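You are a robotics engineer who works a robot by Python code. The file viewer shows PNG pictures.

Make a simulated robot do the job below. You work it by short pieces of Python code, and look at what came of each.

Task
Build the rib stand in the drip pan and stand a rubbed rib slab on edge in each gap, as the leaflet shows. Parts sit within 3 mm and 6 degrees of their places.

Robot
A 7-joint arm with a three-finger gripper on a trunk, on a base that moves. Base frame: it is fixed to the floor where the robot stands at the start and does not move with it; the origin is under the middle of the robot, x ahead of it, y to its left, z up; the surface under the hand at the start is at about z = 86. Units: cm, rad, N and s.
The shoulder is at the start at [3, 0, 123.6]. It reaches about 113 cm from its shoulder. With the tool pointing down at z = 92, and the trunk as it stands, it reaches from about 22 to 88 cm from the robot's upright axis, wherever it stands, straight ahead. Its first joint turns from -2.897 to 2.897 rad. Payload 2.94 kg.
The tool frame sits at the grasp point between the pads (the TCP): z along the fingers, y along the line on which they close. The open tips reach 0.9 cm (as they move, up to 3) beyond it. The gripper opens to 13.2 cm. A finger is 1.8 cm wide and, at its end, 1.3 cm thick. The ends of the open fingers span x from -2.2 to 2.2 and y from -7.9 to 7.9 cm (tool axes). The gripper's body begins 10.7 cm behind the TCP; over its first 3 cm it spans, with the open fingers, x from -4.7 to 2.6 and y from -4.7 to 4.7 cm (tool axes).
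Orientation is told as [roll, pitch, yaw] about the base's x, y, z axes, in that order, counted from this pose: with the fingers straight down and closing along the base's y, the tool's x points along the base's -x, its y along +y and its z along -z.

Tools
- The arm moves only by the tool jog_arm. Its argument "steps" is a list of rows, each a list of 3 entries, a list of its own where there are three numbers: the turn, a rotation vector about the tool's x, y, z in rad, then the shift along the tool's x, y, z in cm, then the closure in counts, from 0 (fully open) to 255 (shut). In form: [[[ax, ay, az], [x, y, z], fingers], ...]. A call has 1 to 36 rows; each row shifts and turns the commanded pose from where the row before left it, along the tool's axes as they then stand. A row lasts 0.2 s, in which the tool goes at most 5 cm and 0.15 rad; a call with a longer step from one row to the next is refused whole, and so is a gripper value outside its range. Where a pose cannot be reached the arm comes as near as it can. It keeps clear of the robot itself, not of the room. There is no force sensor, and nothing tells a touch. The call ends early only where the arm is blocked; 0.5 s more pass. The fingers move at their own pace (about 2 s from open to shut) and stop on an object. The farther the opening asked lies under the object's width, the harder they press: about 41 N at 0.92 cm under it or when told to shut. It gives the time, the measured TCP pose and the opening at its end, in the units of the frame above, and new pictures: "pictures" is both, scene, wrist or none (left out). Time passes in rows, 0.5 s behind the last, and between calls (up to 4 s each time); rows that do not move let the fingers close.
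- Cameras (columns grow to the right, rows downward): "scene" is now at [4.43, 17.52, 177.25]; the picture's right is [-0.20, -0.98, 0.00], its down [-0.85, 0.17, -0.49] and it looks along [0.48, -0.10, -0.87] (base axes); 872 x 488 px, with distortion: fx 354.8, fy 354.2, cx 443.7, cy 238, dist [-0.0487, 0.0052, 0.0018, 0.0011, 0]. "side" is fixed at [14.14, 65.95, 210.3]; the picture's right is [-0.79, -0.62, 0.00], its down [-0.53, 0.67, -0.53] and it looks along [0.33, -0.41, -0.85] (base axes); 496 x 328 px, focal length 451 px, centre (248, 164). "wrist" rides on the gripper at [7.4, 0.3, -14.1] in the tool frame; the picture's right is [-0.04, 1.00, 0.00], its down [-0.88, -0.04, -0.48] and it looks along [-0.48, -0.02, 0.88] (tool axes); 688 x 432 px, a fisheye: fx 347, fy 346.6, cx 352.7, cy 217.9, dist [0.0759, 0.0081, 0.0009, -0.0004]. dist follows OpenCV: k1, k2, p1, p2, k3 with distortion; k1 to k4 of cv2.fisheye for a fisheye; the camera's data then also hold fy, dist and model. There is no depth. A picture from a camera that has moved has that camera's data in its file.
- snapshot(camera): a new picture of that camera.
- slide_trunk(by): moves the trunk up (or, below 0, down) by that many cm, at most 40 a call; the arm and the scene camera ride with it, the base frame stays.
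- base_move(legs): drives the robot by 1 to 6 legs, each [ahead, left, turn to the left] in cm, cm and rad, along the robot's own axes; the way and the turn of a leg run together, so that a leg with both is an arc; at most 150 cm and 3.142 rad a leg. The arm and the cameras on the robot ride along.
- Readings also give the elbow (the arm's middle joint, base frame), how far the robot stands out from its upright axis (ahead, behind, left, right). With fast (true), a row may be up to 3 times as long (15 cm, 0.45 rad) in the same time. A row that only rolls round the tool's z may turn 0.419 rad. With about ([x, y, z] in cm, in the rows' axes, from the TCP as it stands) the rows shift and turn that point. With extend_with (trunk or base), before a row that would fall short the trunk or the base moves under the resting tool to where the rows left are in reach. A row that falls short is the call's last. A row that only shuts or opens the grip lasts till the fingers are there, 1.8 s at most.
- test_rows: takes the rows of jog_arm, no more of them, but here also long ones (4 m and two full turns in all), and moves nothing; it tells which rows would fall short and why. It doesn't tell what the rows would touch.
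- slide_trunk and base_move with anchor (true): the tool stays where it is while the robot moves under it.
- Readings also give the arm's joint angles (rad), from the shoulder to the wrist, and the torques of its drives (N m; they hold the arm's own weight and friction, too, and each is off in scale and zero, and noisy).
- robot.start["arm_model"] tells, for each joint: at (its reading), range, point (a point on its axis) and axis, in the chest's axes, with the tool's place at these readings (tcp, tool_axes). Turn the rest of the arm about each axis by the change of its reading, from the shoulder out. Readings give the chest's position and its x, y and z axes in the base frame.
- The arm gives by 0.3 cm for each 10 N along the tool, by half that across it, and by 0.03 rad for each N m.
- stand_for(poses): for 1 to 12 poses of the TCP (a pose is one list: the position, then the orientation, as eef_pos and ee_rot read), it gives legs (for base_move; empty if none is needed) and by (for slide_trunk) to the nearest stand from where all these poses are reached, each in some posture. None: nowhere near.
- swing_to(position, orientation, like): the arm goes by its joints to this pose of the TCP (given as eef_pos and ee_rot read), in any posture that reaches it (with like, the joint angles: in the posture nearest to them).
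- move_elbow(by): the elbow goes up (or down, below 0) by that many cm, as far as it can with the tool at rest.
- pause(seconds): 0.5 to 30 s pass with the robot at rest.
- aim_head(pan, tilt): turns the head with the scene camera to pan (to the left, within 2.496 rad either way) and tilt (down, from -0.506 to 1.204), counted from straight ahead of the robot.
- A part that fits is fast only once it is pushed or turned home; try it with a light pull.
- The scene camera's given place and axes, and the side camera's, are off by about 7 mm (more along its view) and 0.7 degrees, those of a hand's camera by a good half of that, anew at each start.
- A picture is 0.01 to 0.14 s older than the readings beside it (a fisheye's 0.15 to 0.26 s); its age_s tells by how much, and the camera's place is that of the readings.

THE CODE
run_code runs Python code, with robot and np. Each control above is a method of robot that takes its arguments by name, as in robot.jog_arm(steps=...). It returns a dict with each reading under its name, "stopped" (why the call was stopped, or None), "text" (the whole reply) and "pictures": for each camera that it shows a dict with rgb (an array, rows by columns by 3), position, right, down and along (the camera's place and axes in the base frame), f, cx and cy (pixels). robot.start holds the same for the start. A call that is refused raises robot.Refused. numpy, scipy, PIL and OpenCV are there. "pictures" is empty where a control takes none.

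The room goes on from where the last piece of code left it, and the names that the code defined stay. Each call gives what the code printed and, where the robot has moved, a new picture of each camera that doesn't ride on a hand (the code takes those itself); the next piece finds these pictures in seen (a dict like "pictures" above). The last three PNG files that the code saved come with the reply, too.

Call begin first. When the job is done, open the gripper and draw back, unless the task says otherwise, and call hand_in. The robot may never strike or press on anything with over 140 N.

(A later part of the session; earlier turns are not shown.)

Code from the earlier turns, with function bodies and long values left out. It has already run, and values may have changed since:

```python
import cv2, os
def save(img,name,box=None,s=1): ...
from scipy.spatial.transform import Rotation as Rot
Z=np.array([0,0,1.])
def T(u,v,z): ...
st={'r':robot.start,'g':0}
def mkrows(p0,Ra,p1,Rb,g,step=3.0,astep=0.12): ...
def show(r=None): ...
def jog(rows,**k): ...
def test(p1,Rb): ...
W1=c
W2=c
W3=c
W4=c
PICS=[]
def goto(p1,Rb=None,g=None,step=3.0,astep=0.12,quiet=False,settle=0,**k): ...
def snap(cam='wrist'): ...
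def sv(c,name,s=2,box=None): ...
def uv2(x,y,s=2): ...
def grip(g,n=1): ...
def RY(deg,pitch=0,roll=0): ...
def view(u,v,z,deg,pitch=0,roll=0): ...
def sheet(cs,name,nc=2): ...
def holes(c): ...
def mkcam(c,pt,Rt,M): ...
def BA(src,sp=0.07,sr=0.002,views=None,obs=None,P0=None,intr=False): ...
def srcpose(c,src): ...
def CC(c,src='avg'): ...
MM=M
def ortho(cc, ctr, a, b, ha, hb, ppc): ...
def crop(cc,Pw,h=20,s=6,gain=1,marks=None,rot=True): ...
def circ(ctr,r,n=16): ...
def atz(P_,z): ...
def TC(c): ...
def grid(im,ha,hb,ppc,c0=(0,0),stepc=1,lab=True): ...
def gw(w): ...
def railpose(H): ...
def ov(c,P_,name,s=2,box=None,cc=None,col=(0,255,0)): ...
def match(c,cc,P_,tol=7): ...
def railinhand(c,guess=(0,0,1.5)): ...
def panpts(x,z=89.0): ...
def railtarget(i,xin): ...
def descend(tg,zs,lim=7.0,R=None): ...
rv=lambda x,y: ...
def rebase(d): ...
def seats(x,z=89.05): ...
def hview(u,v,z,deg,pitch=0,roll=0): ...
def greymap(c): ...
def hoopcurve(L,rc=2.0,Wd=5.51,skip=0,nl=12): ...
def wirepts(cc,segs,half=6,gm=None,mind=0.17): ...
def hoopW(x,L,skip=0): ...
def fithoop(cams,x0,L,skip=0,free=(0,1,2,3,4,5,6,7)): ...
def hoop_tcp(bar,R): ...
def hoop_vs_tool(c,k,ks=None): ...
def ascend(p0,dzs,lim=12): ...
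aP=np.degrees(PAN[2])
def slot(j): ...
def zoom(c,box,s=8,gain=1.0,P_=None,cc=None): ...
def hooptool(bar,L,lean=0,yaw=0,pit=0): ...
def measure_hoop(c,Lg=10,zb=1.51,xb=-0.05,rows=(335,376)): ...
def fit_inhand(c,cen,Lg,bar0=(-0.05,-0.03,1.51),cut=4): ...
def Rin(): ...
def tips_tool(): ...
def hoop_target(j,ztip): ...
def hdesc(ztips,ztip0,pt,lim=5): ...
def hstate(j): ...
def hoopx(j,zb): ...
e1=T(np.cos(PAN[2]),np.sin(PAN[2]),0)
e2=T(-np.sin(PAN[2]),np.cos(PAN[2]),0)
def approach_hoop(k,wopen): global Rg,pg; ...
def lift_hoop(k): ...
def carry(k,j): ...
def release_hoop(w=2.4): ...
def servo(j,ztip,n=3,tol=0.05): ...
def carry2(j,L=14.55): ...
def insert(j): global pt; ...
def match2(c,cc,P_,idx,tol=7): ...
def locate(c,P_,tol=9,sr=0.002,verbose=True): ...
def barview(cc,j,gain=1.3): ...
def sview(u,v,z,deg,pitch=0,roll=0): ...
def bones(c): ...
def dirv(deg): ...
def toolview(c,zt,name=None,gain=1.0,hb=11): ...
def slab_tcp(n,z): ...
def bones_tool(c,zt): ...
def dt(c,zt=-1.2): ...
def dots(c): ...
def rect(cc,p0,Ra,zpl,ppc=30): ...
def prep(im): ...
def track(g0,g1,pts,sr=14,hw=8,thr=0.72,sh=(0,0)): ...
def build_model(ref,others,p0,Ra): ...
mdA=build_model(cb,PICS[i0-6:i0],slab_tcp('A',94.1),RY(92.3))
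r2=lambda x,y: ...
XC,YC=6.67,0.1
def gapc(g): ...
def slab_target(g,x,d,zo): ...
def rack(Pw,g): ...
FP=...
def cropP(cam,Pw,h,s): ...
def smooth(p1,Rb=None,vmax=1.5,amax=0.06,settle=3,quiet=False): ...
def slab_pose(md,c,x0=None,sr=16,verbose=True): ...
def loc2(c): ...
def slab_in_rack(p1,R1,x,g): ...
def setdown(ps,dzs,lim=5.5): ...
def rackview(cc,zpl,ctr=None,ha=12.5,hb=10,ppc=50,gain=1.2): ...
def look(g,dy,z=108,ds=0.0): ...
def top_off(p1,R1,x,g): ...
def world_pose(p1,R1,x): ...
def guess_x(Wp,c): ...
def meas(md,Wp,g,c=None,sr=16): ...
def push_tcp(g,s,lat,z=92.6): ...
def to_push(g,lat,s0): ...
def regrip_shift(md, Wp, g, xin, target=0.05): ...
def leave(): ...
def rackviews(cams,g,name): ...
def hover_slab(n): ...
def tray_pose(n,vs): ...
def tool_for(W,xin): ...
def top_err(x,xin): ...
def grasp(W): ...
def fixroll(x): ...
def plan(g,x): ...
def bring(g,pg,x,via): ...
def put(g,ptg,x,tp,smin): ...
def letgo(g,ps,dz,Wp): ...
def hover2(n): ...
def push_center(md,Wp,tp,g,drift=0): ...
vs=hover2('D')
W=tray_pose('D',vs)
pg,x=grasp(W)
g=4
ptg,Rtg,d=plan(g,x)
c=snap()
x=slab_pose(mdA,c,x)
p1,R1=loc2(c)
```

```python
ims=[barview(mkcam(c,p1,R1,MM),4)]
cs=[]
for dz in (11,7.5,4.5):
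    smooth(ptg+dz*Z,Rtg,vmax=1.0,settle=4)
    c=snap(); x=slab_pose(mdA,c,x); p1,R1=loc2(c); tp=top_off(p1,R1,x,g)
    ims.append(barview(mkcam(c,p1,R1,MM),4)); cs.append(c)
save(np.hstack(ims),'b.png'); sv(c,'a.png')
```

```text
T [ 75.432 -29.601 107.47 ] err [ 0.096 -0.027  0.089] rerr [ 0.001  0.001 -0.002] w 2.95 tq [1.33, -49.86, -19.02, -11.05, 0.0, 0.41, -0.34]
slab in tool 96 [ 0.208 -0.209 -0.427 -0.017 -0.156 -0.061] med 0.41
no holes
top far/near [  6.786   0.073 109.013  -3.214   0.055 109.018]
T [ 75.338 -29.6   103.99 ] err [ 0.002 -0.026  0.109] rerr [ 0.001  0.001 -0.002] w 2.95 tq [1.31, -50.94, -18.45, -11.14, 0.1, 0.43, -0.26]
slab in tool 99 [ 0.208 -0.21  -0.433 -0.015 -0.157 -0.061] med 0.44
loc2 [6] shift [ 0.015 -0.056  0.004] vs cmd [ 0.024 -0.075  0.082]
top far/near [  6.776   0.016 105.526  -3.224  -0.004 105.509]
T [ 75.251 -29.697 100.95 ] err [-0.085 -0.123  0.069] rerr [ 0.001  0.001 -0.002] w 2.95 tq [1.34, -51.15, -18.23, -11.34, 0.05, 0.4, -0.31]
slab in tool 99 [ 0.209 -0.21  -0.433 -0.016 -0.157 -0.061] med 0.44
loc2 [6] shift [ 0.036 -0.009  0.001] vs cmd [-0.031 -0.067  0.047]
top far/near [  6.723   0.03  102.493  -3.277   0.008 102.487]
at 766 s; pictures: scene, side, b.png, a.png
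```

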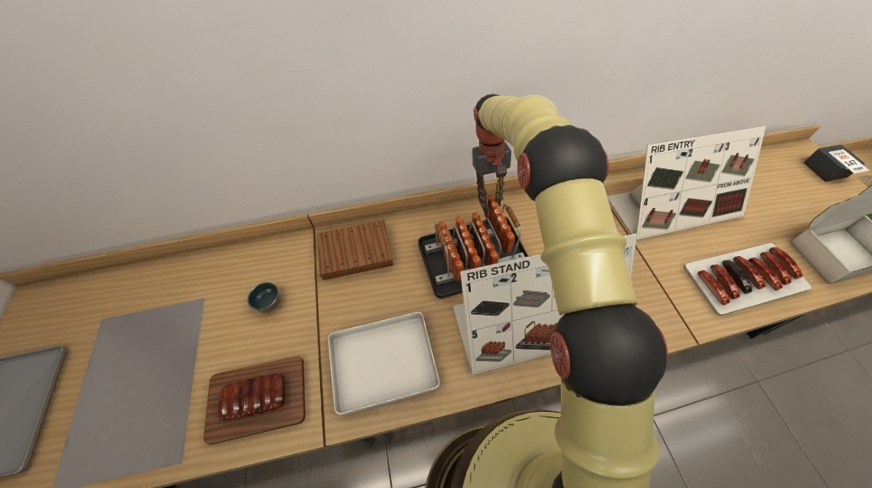

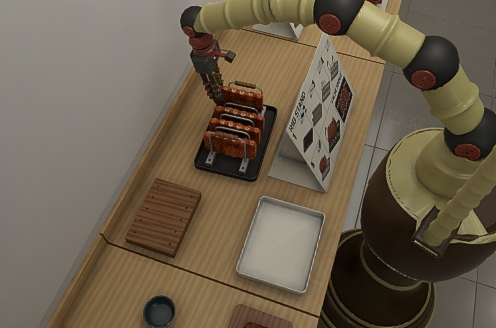

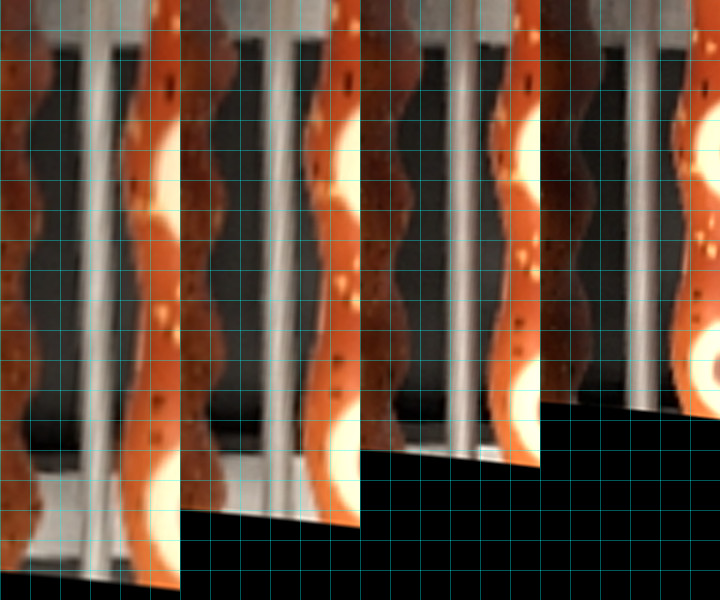

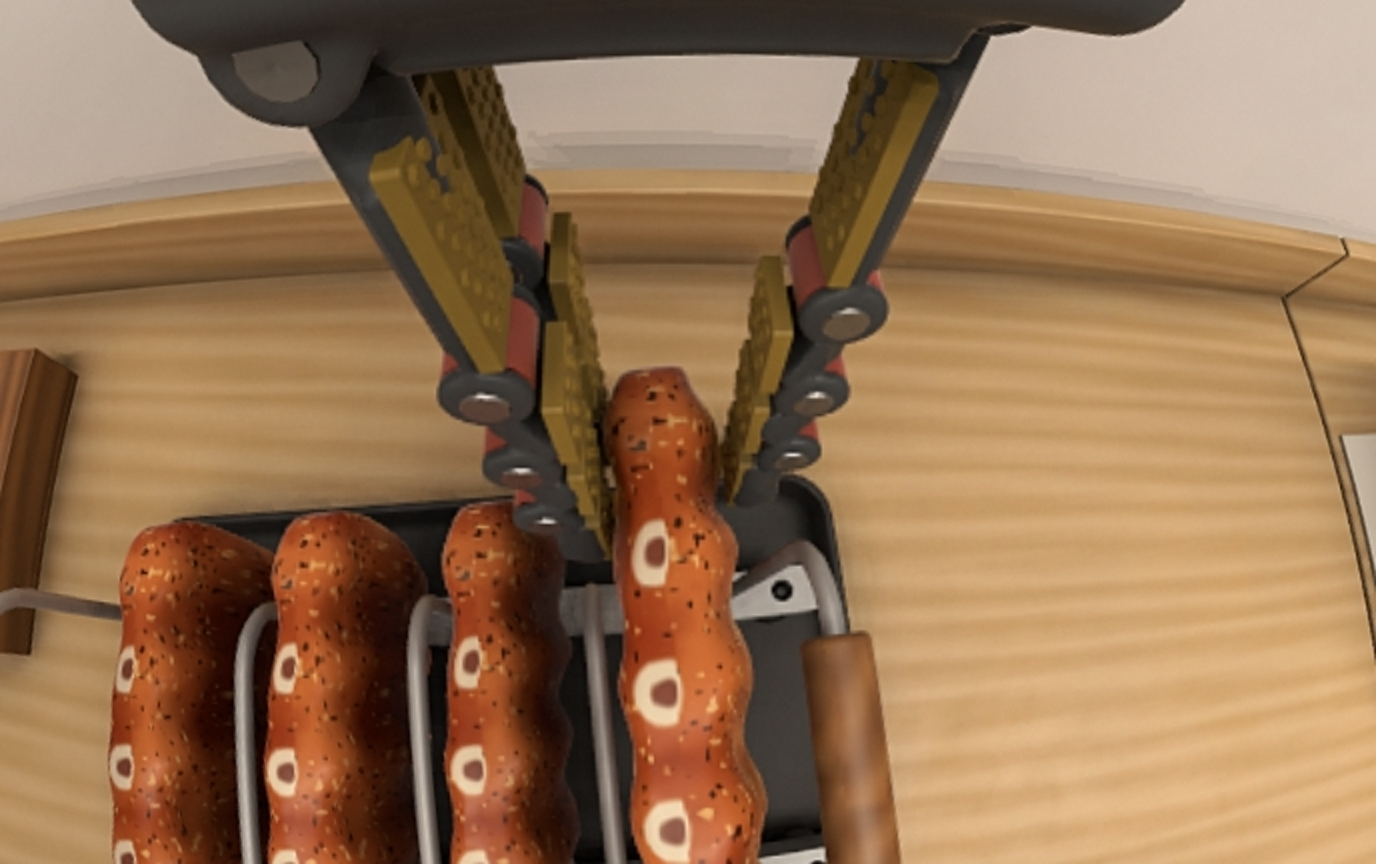

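```python
smooth(ptg+1.7*Z,vmax=0.8,settle=4)
c=snap(); x=slab_pose(mdA,c,x); p1,R1=loc2(c); tp=top_off(p1,R1,x,g); slab_in_rack(p1,R1,fixroll(x),g); ca=c
smin=rack(p1+FP@R1.T,g)[0,0]
tp2=tp.copy(); tp2[:,1]-=0.08
ps,dz,Wp,tp=put(4,ptg,x,tp2,smin)
cb=PICS[-1]
sheet([ca,cb],'b.png'); sv(cb,'a.png')
```

```text
T [ 75.167 -29.573  98.13 ] err [-0.169  0.001  0.049] rerr [ 0.001  0.001 -0.002] w 2.95 tq [1.12, -51.99, -18.6, -10.91, 0.09, 0.4, -0.31]
slab in tool 95 [ 0.208 -0.208 -0.426 -0.019 -0.156 -0.061] med 0.44
loc2 [6] shift [ 0.038 -0.032  0.003] vs cmd [-0.114 -0.071  0.03 ]
top far/near [ 6.641  0.03  99.671 -3.359  0.013 99.67 ]
centre, far foot, near foot [ 1.643 -0.024 95.169  7.647 -0.023 90.625 -4.352 -0.016 90.613] rot [-0.001 -0.001  0.001]
finger s [5.934 6.005 6.223 6.333 6.769 7.164 7.044 6.972 7.237]
dz 1.2 err [-0.052  0.061  0.099] dtq [0. 0. 0. 0. 0. 0. 0.] w 2.95
dz 0.8 err [-0.104 -0.059  0.009] dtq [ 0.58 -0.15 -0.17 -0.37 -0.1   0.1   0.04] w 2.95
dz 0.5 err [-0.101 -0.081  0.019] dtq [ 0.91 -0.58 -0.44 -0.78 -0.05 -0.06  0.07] w 2.95
dz 0.3 err [-0.167 -0.058  0.159] dtq [ 0.27  0.37 -0.95 -1.04  0.05  0.   -0.04] w 2.95
dz 0.15 err [-0.235  0.082  0.119] dtq [ 0.96 -0.34 -0.55 -1.14  0.06  0.06  0.02] w 2.95
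dz 0 err [ 0.02  -0.038 -0.021] dtq [ 0.59 -0.07  0.15  0.25  0.06 -0.22  0.05] w 2.95
dz -0.15 err [-0.002 -0.041  0.129] dtq [ 0.82  3.91  0.85  0.55  0.15 -0.12 -0.05] w 2.95
contact
slab in tool 99 [ 0.208 -0.208 -0.427 -0.021 -0.156 -0.061] med 0.42
loc2 [6] shift [ 0.013 -0.011  0.001] vs cmd [-0.002 -0.023  0.118]
top far/near [ 6.802  0.131 97.909 -3.198  0.113 97.905]
centre, far foot, near foot [ 1.805  0.083 93.406  7.811  0.093 88.864 -4.189  0.098 88.848] rot [-0.003 -0.001  0.   ]
finger s [6.094 6.166 6.384 6.493 6.929 7.323 7.205 7.134 7.399]
at 773 s; pictures: scene, side, b.png, a.png
```

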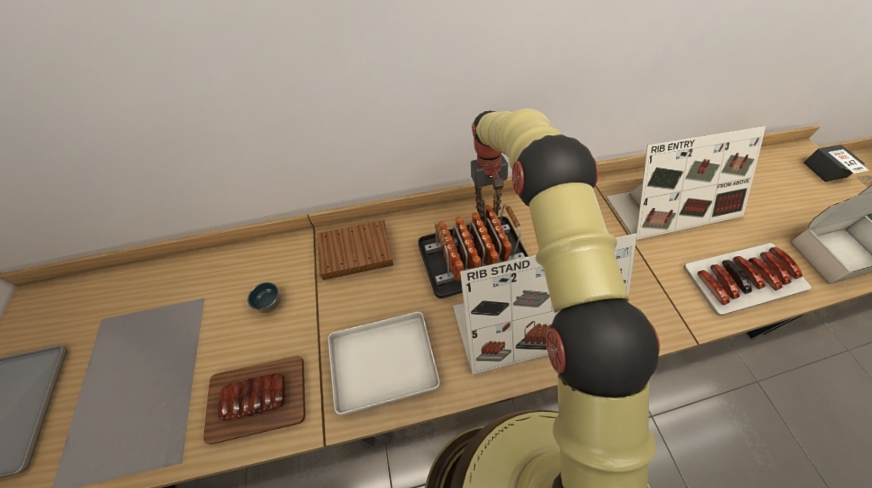

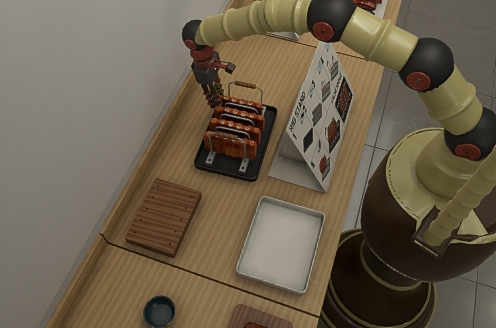

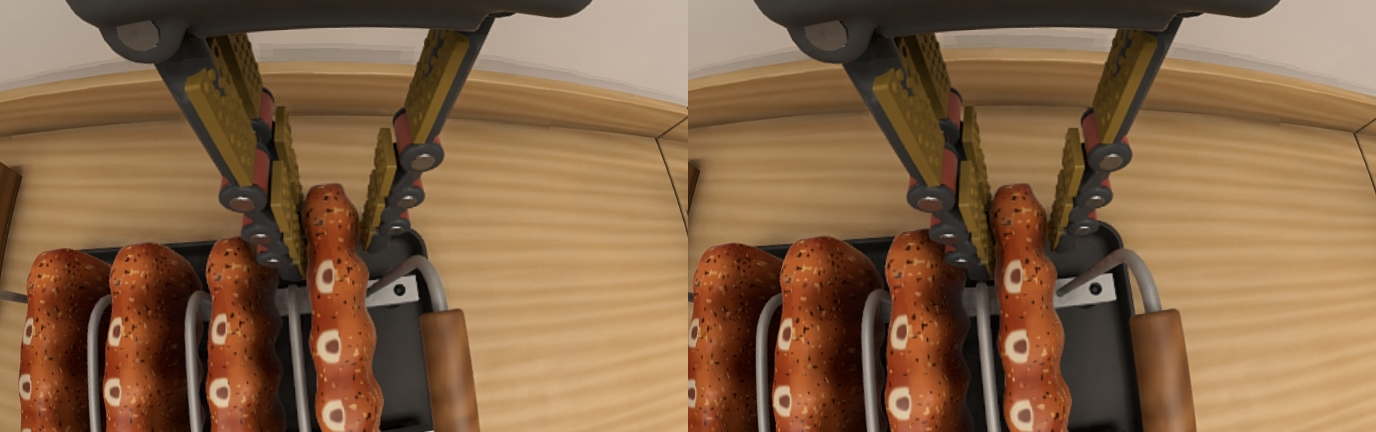

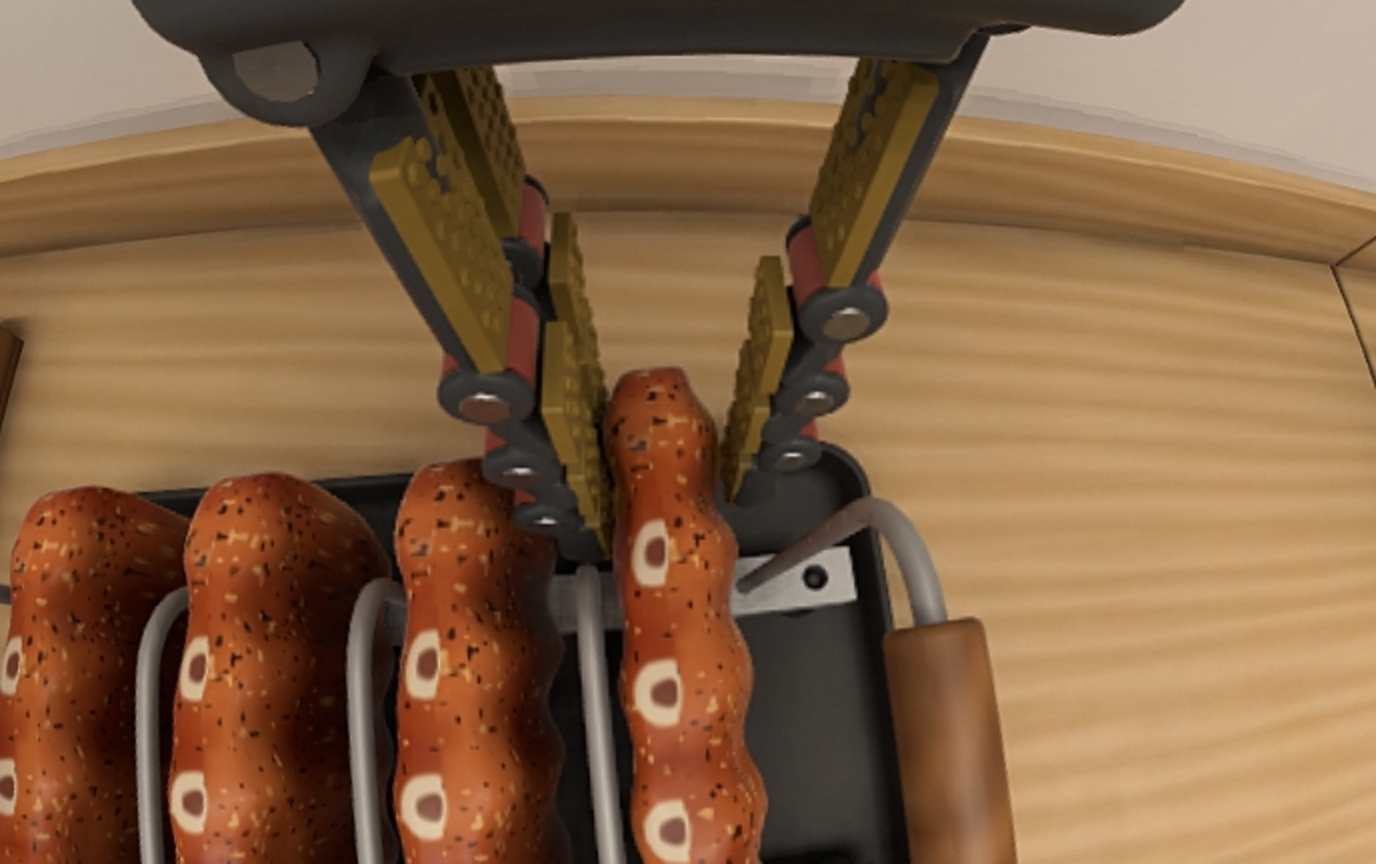

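```python
Wp,tp=letgo(4,ps,dz,Wp)
smooth(st['cmd'][0]-0.12*e2,vmax=0.3,settle=1)
Wp,tp,c=meas(mdA,Wp,4)
```

```text
2.99 3.37
slab in tool 97 [ 0.259 -0.225 -0.454 -0.027 -0.161 -0.062] med 0.43
loc2 [6] shift [ 0.014 -0.034  0.003] vs cmd [-0.059 -0.046  0.04 ]
top far/near [ 6.697  0.089 97.986 -3.303  0.064 97.975]
T [ 75.198 -29.605  96.37 ] err [-0.188  0.024  0.019] rerr [ 0.001  0.004 -0.002] w 3.37 tq [0.88, -49.34, -17.04, -10.05, 0.06, 0.12, -0.25]
slab in tool 98 [ 0.275 -0.095 -0.458 -0.028 -0.16  -0.062] med 0.43
loc2 [6] shift [ 0.065 -0.078  0.007] vs cmd [-0.038 -0.062  0.034]
top far/near [ 6.709  0.082 97.981 -3.291  0.057 97.978]
at 776 s; pictures: scene, side, a.png
```

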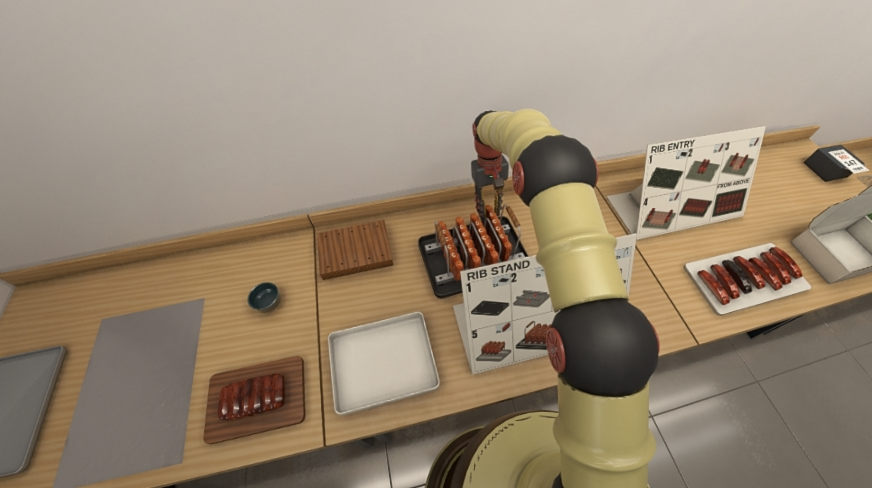

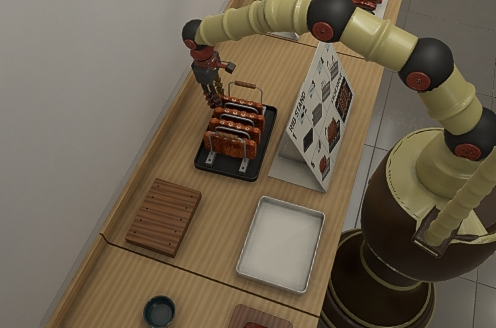

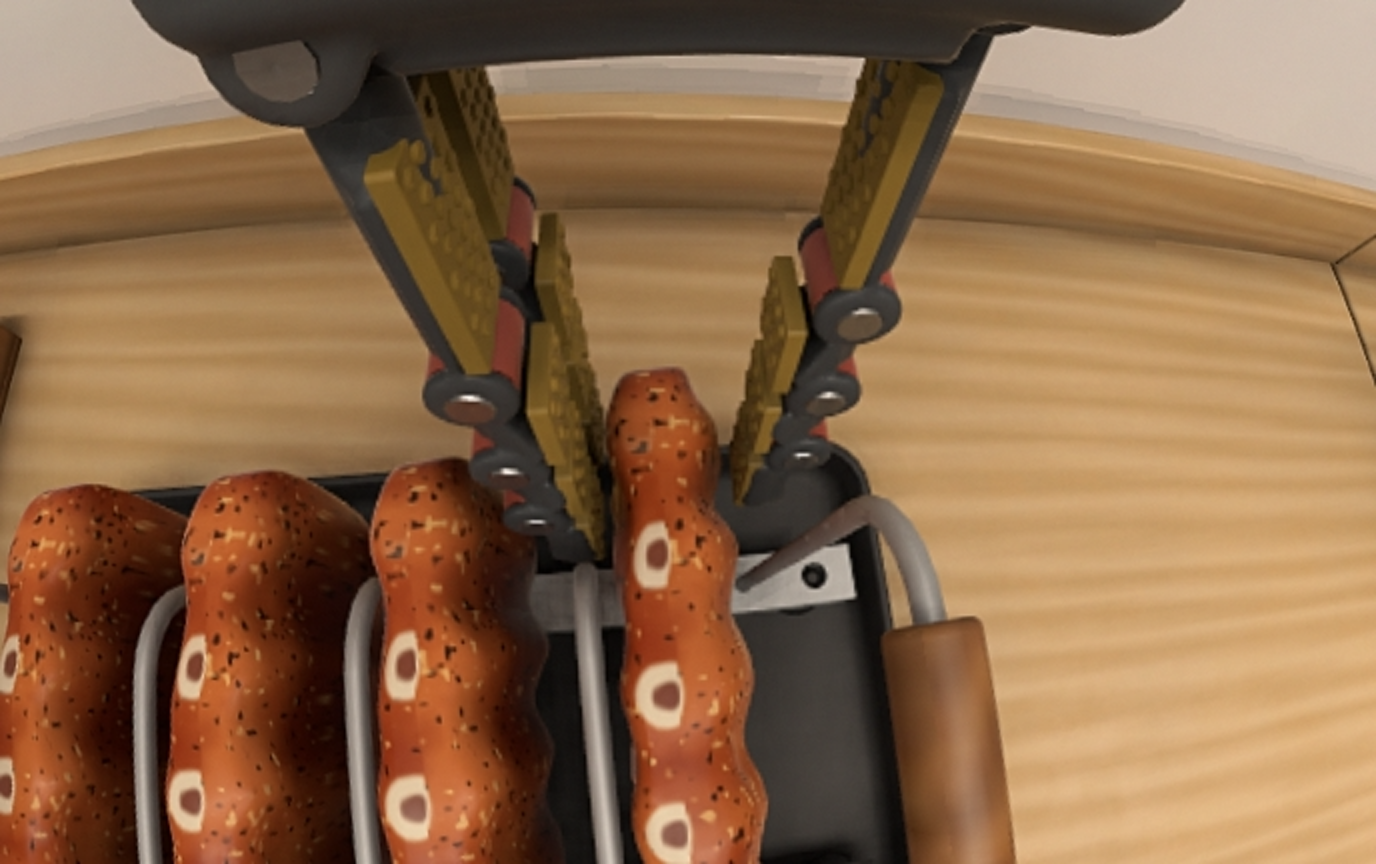

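```python
Wp,tp,c=push_center(mdA,Wp,tp,4,drift=0); sv(c,'a.png')
```

```text
T [ 80.297 -29.848  94.89 ] err [ 0.014  0.135 -0.051] rerr [ 0.    -0.001 -0.004] w 0.0 tq [1.0, -52.2, -17.69, -10.91, 0.18, 0.16, -0.13]
slab in tool 32 [ 5.287  0.631 -1.122 -0.034 -0.151 -0.006] med 0.52
loc2 [6] shift [-0.031 -0.085  0.006] vs cmd [-0.052 -0.021 -0.015]
top far/near [ 6.704  0.086 97.924 -3.296  0.08  97.911]
T [ 78.388 -30.079  94.93 ] err [-0.042  0.029 -0.011] rerr [ 0.    -0.003 -0.004] w 0.0 tq [1.55, -50.48, -16.96, -10.6, 0.1, 0.16, -0.27]
slab in tool 41 [ 4.396  0.677 -1.235 -0.013 -0.129  0.001] med 0.38
no holes
top far/near [ 5.778  0.171 97.971 -4.22   0.228 98.161]
  s 9.05 offset 0.78
T [ 77.796 -30.14   94.81 ] err [-0.057  0.007 -0.131] rerr [ 0.    -0.003 -0.004] w 0.0 tq [1.3, -51.3, -17.17, -9.79, 0.22, 0.21, -0.25]
slab in tool 43 [ 4.396  0.645 -1.286 -0.002 -0.124  0.004] med 0.55
no holes
top far/near [ 5.18   0.116 97.934 -4.817  0.183 98.167]
  s 8.47 offset 0.18
T [ 77.531 -30.08   95.08 ] err [-0.171  0.077  0.139] rerr [ 0.    -0.003 -0.004] w 0.0 tq [1.95, -50.65, -16.75, -10.16, 0.15, 0.32, -0.25]
slab in tool 44 [ 4.402  0.568 -1.247 -0.01  -0.125  0.002] med 0.47
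no holes
top far/near [ 5.009  0.158 98.041 -4.988  0.205 98.269]
  s 8.32 offset 0.01
at 787 s; pictures: scene, side, a.png
```

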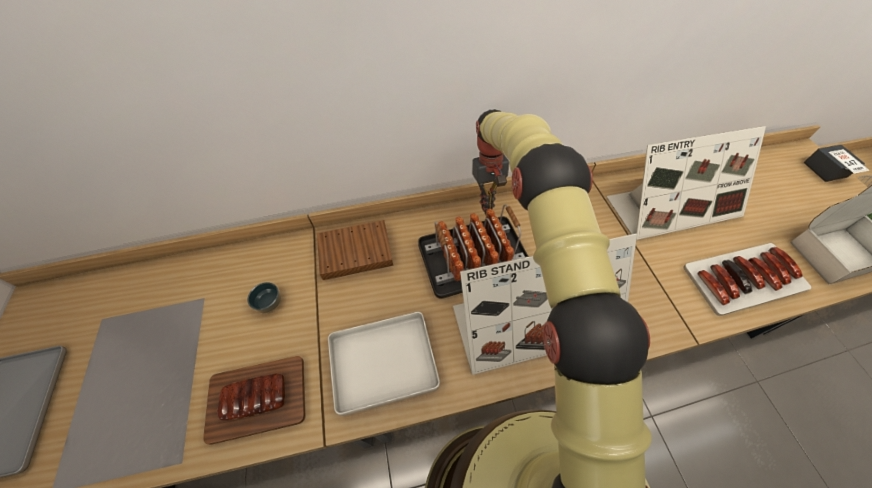

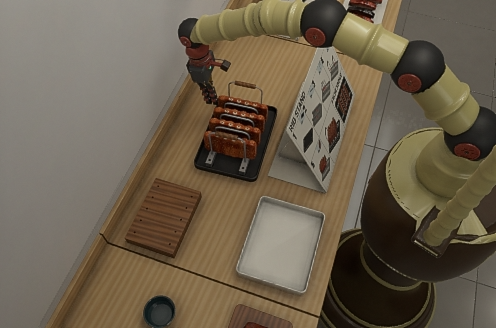

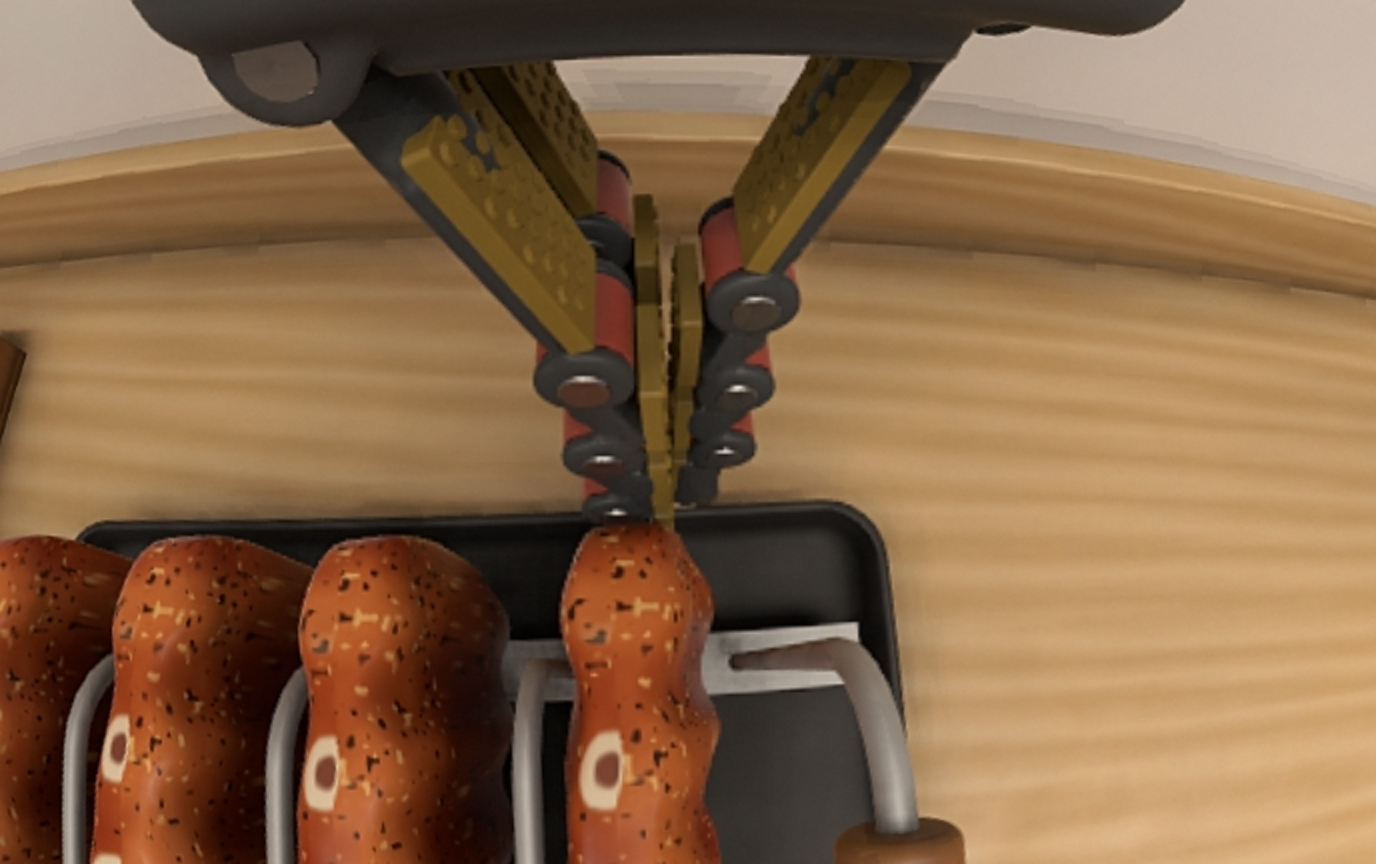

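```python
leave()
LA4=[look(4,1.5),look(4,-1.5)]; rackviews(LA4,4,'a.png')
LA3=[look(3,1.5),look(3,-1.5)]; rackviews(LA3,3,'b.png')
sv(PICS[-1],'c.png')
```

```text
no holes
loc2 [ 6 13] shift [ 0.078  0.04  -0.   ] vs cmd [ 0.006 -0.014 -0.048]
loc2 [ 6 13] shift [-0.011 -0.006 -0.036] vs cmd [-0.08  -0.029 -0.02 ]
loc2 [ 6 13] shift [-0.039 -0.034 -0.018] vs cmd [0.023 0.028 0.025]
at 798 s; pictures: scene, side, a.png, b.png, c.png
```

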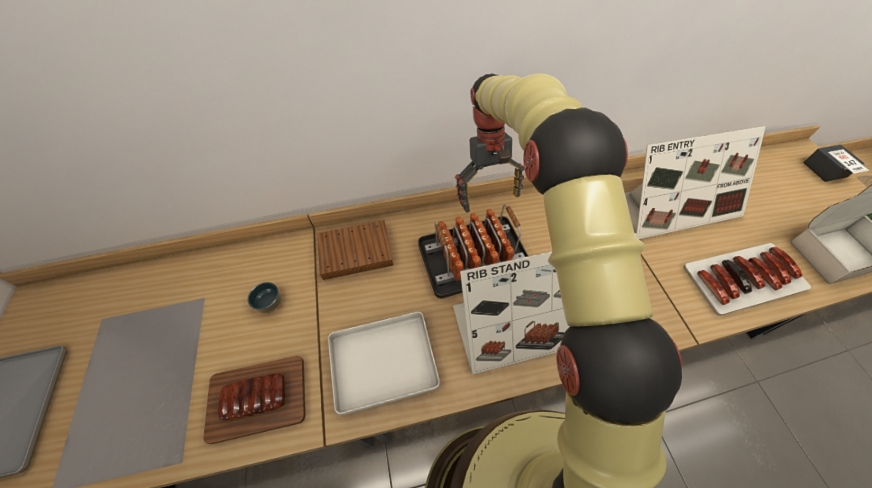

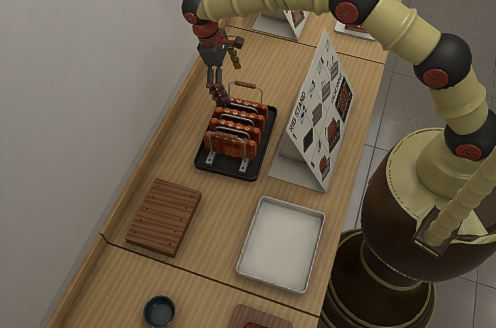

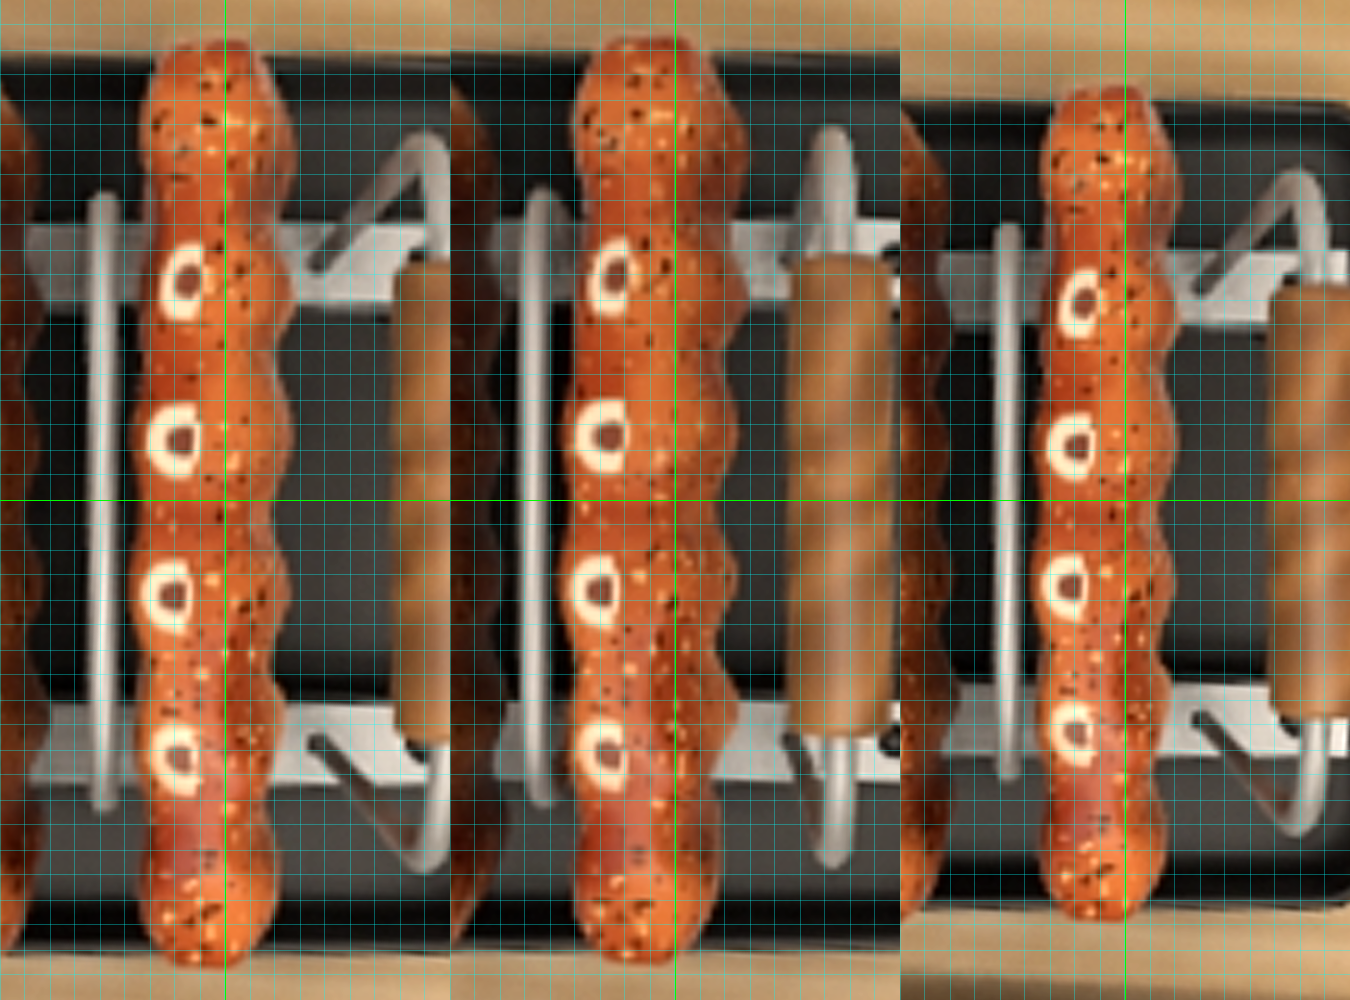

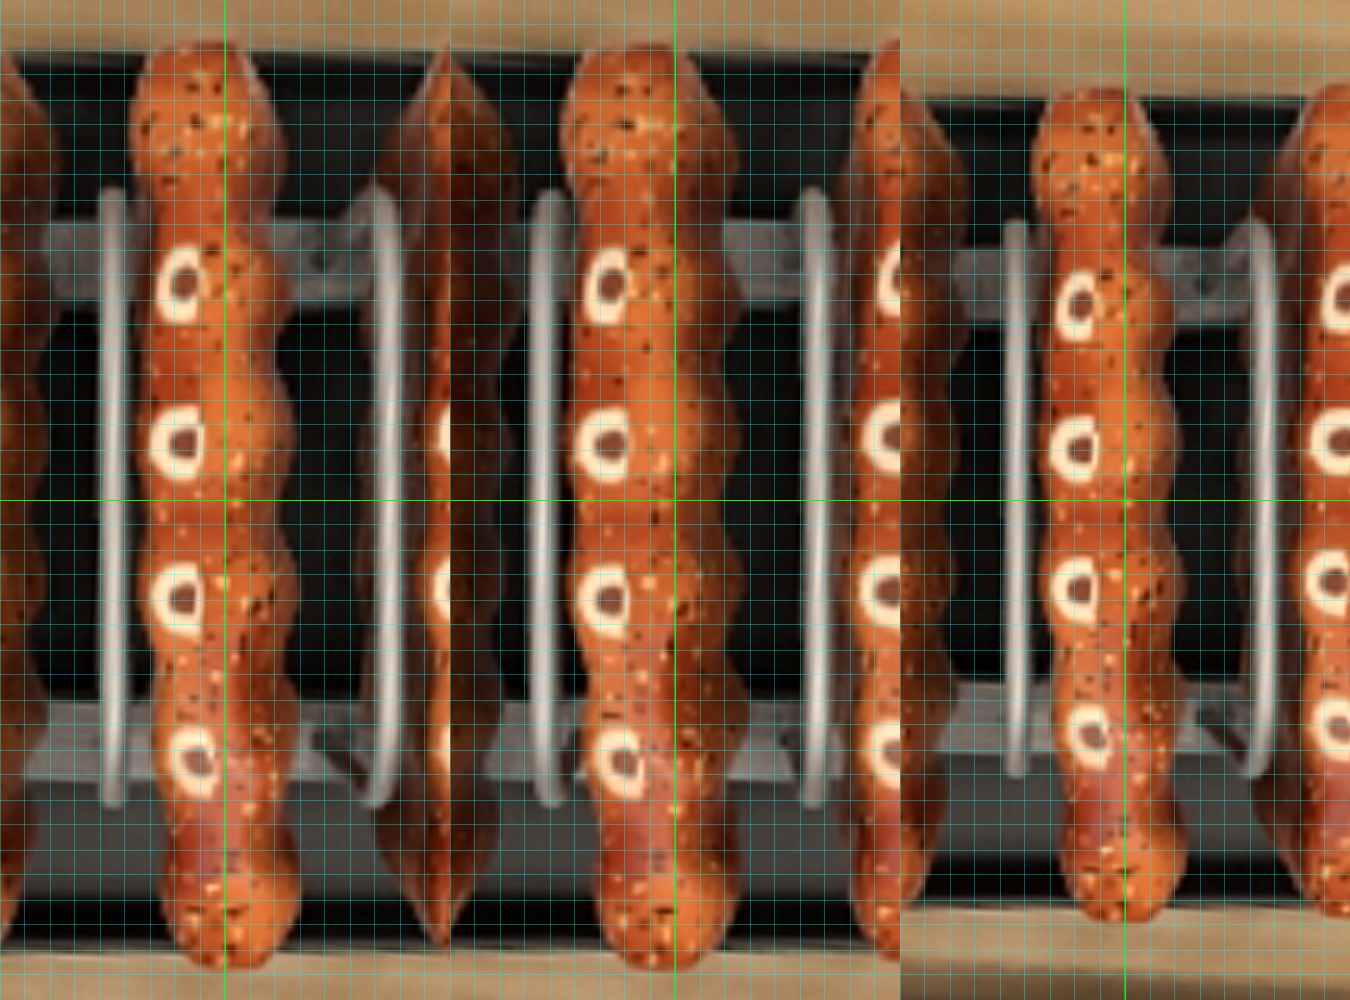

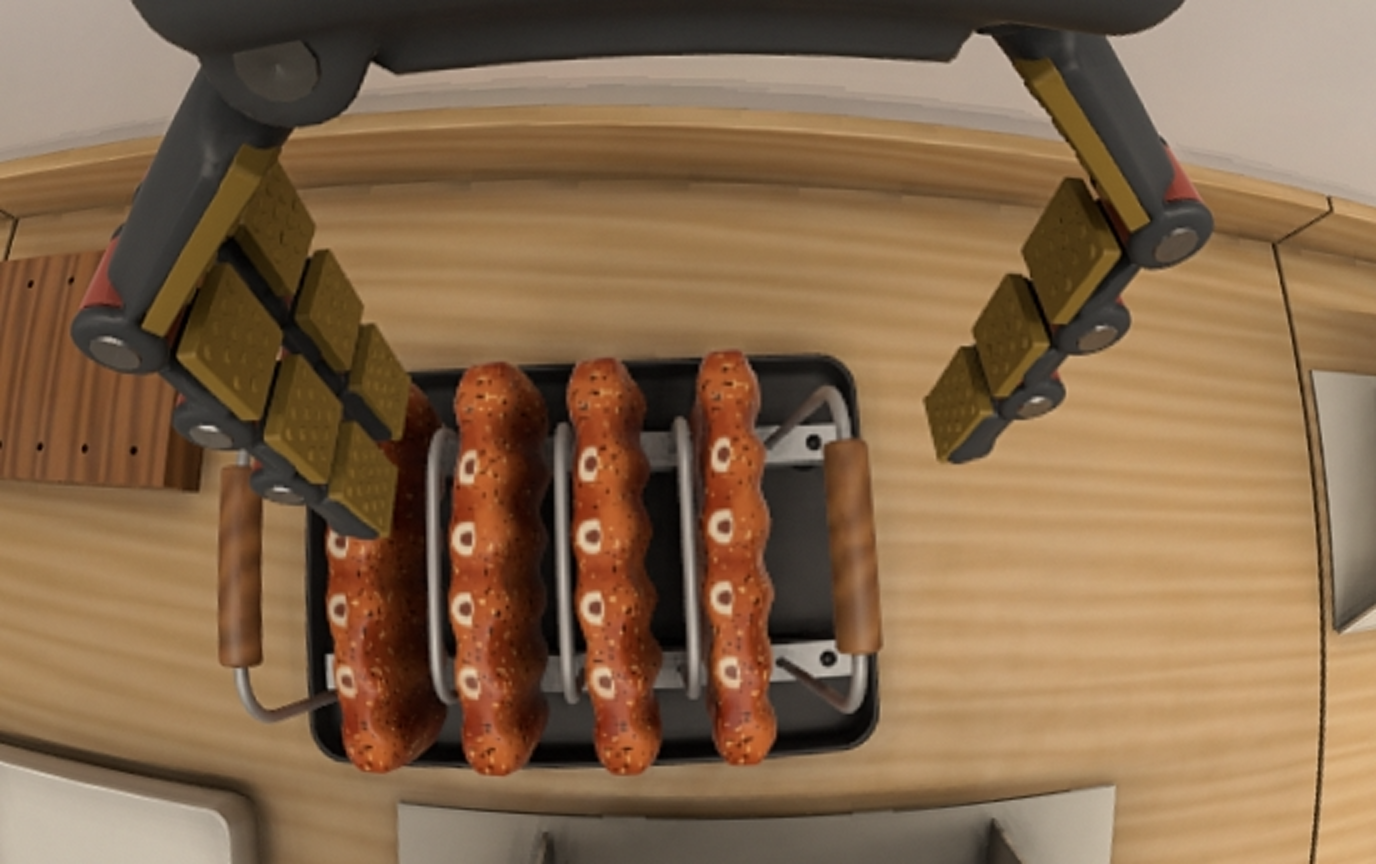

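```python
def nominal(g,lat=0.1): 
    Rs=RY(aP); return atz(gapc(g)+lat*e2,96.85)-Rs@np.array([XC,YC,0]),Rs
def survey_slab(g,cams):
    out=[]
    for c in cams:
        W_=nominal(g)
        try:
            x=slab_pose(mdA,c,guess_x(W_,c),sr=20,verbose=False)
            x=slab_pose(mdA,c,x,sr=8,verbose=True)
        except Exception as e: print('fail',e); continue
        p1,R1=loc2(c); tp=top_off(p1,R1,x,g); Rs=R1@Rot.from_rotvec(x[3:]).as_matrix()
        out.append(np.r_[tp.mean(0),np.degrees(np.arctan2(tp[0,1]-tp[1,1],10)),np.degrees(Rot.from_matrix(RY(aP).T@Rs).as_rotvec())])
    return np.array(out)
SUR={}
for g in (4,3,2,1):
    cs=[]
    for dy in (-0.8,0.8):
        goto(atz(gapc(g)+dy*e2+6.5*e1,106.0),RY(aP,0.1),settle=5,quiet=True); cs.append(snap())
    SUR[g]=cs
import io,contextlib
for g in (1,2,3,4):
    with contextlib.redirect_stdout(io.StringIO()) as f: o_=survey_slab(g,SUR[g])
    print(g,[l for l in f.getvalue().split('\n') if 'slab in' in l or 'holes' in l or 'loc2' in l]); print(o_)
sheet([SUR[g][0] for g in (1,2,3,4)],'a.png')
```

```text
1 ['slab in tool 92 [-1.059  0.936  9.233 -0.005 -0.094 -0.022] med 0.42', 'no holes', 'slab in tool 94 [-1.098 -0.63   9.211  0.042 -0.1   -0.021] med 0.33', 'no holes']
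[[-0.056  0.199 98.004  1.228 -0.285  0.333 -1.227]
 [-0.088  0.212 97.939  1.294  2.413  0.079 -1.297]]
2 ['slab in tool 89 [-1.02   0.54   9.155  0.005 -0.095  0.003] med 0.28', 'loc2 [ 0  6  7 13] shift [-0.002  0.02  -0.055] vs cmd [ 0.01   0.107 -0.005]', 'slab in tool 90 [-1.05  -1.036  9.195  0.003 -0.096  0.004] med 0.4', 'loc2 [ 0  7 13] shift [-0.03   0.011 -0.034] vs cmd [-0.014  0.082  0.04 ]']
[[-0.046 -0.027 97.92  -0.275  0.402  0.321  0.274]
 [-0.051 -0.019 97.914 -0.351  0.237  0.236  0.351]]
3 ['slab in tool 87 [-1.065  0.85   9.151  0.016 -0.102 -0.042] med 0.33', 'loc2 [ 6 13] shift [-0.004  0.047 -0.026] vs cmd [-0.051  0.173  0.056]', 'slab in tool 90 [-1.098 -0.681  9.142  0.035 -0.102 -0.039] med 0.35', 'loc2 [ 6 13] shift [ 0.09  -0.015 -0.022] vs cmd [-0.074  0.117  0.061]']
[[-0.07   0.056 97.938  2.423  0.85  -0.047 -2.425]
 [-0.066  0.09  97.953  2.335  1.978 -0.028 -2.337]]
4 ['slab in tool 85 [-1.106  0.748  9.145 -0.009 -0.098  0.003] med 0.27', 'no holes', 'slab in tool 94 [-1.128 -0.964  9.11  -0.002 -0.093  0.004] med 0.34', 'no holes']
[[-0.002  0.184 97.942 -0.325 -0.446  0.155  0.326]
 [ 0.055  0.151 97.998 -0.251 -0.059  0.455  0.252]]
at 810 s; pictures: scene, side, a.png
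```

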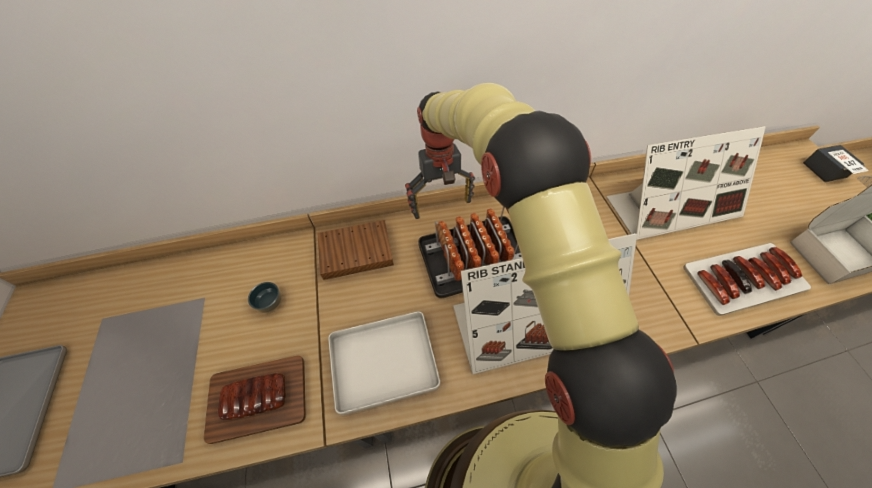

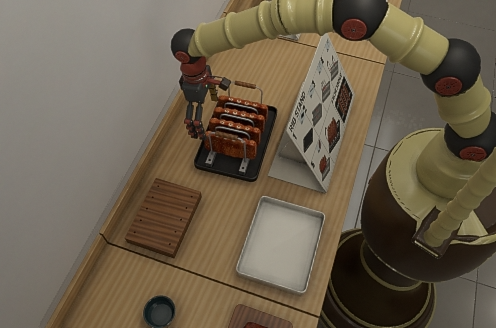

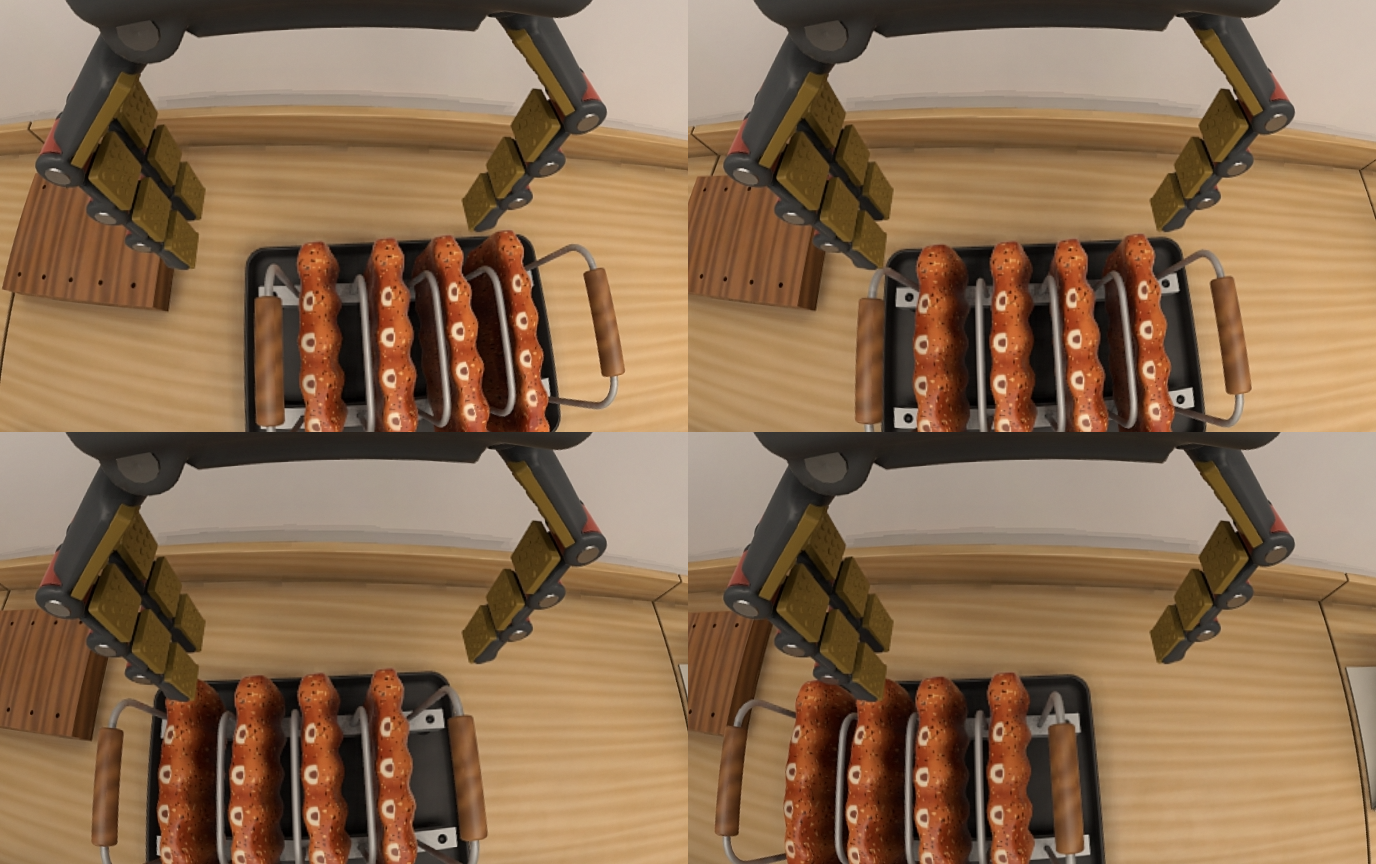

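```python
ims=[np.rot90(c['rgb'],2) for c in (W1,W2,W3,W4)]+[np.rot90(c['rgb'],2) for c in PICS[:8]]
ims=[cv2.resize(np.ascontiguousarray(i),(516,324)) for i in ims]
save(np.vstack([np.hstack(ims[i:i+3]) for i in range(0,12,3)]),'a.png')
```

```text
at 810 s; pictures: a.png
```

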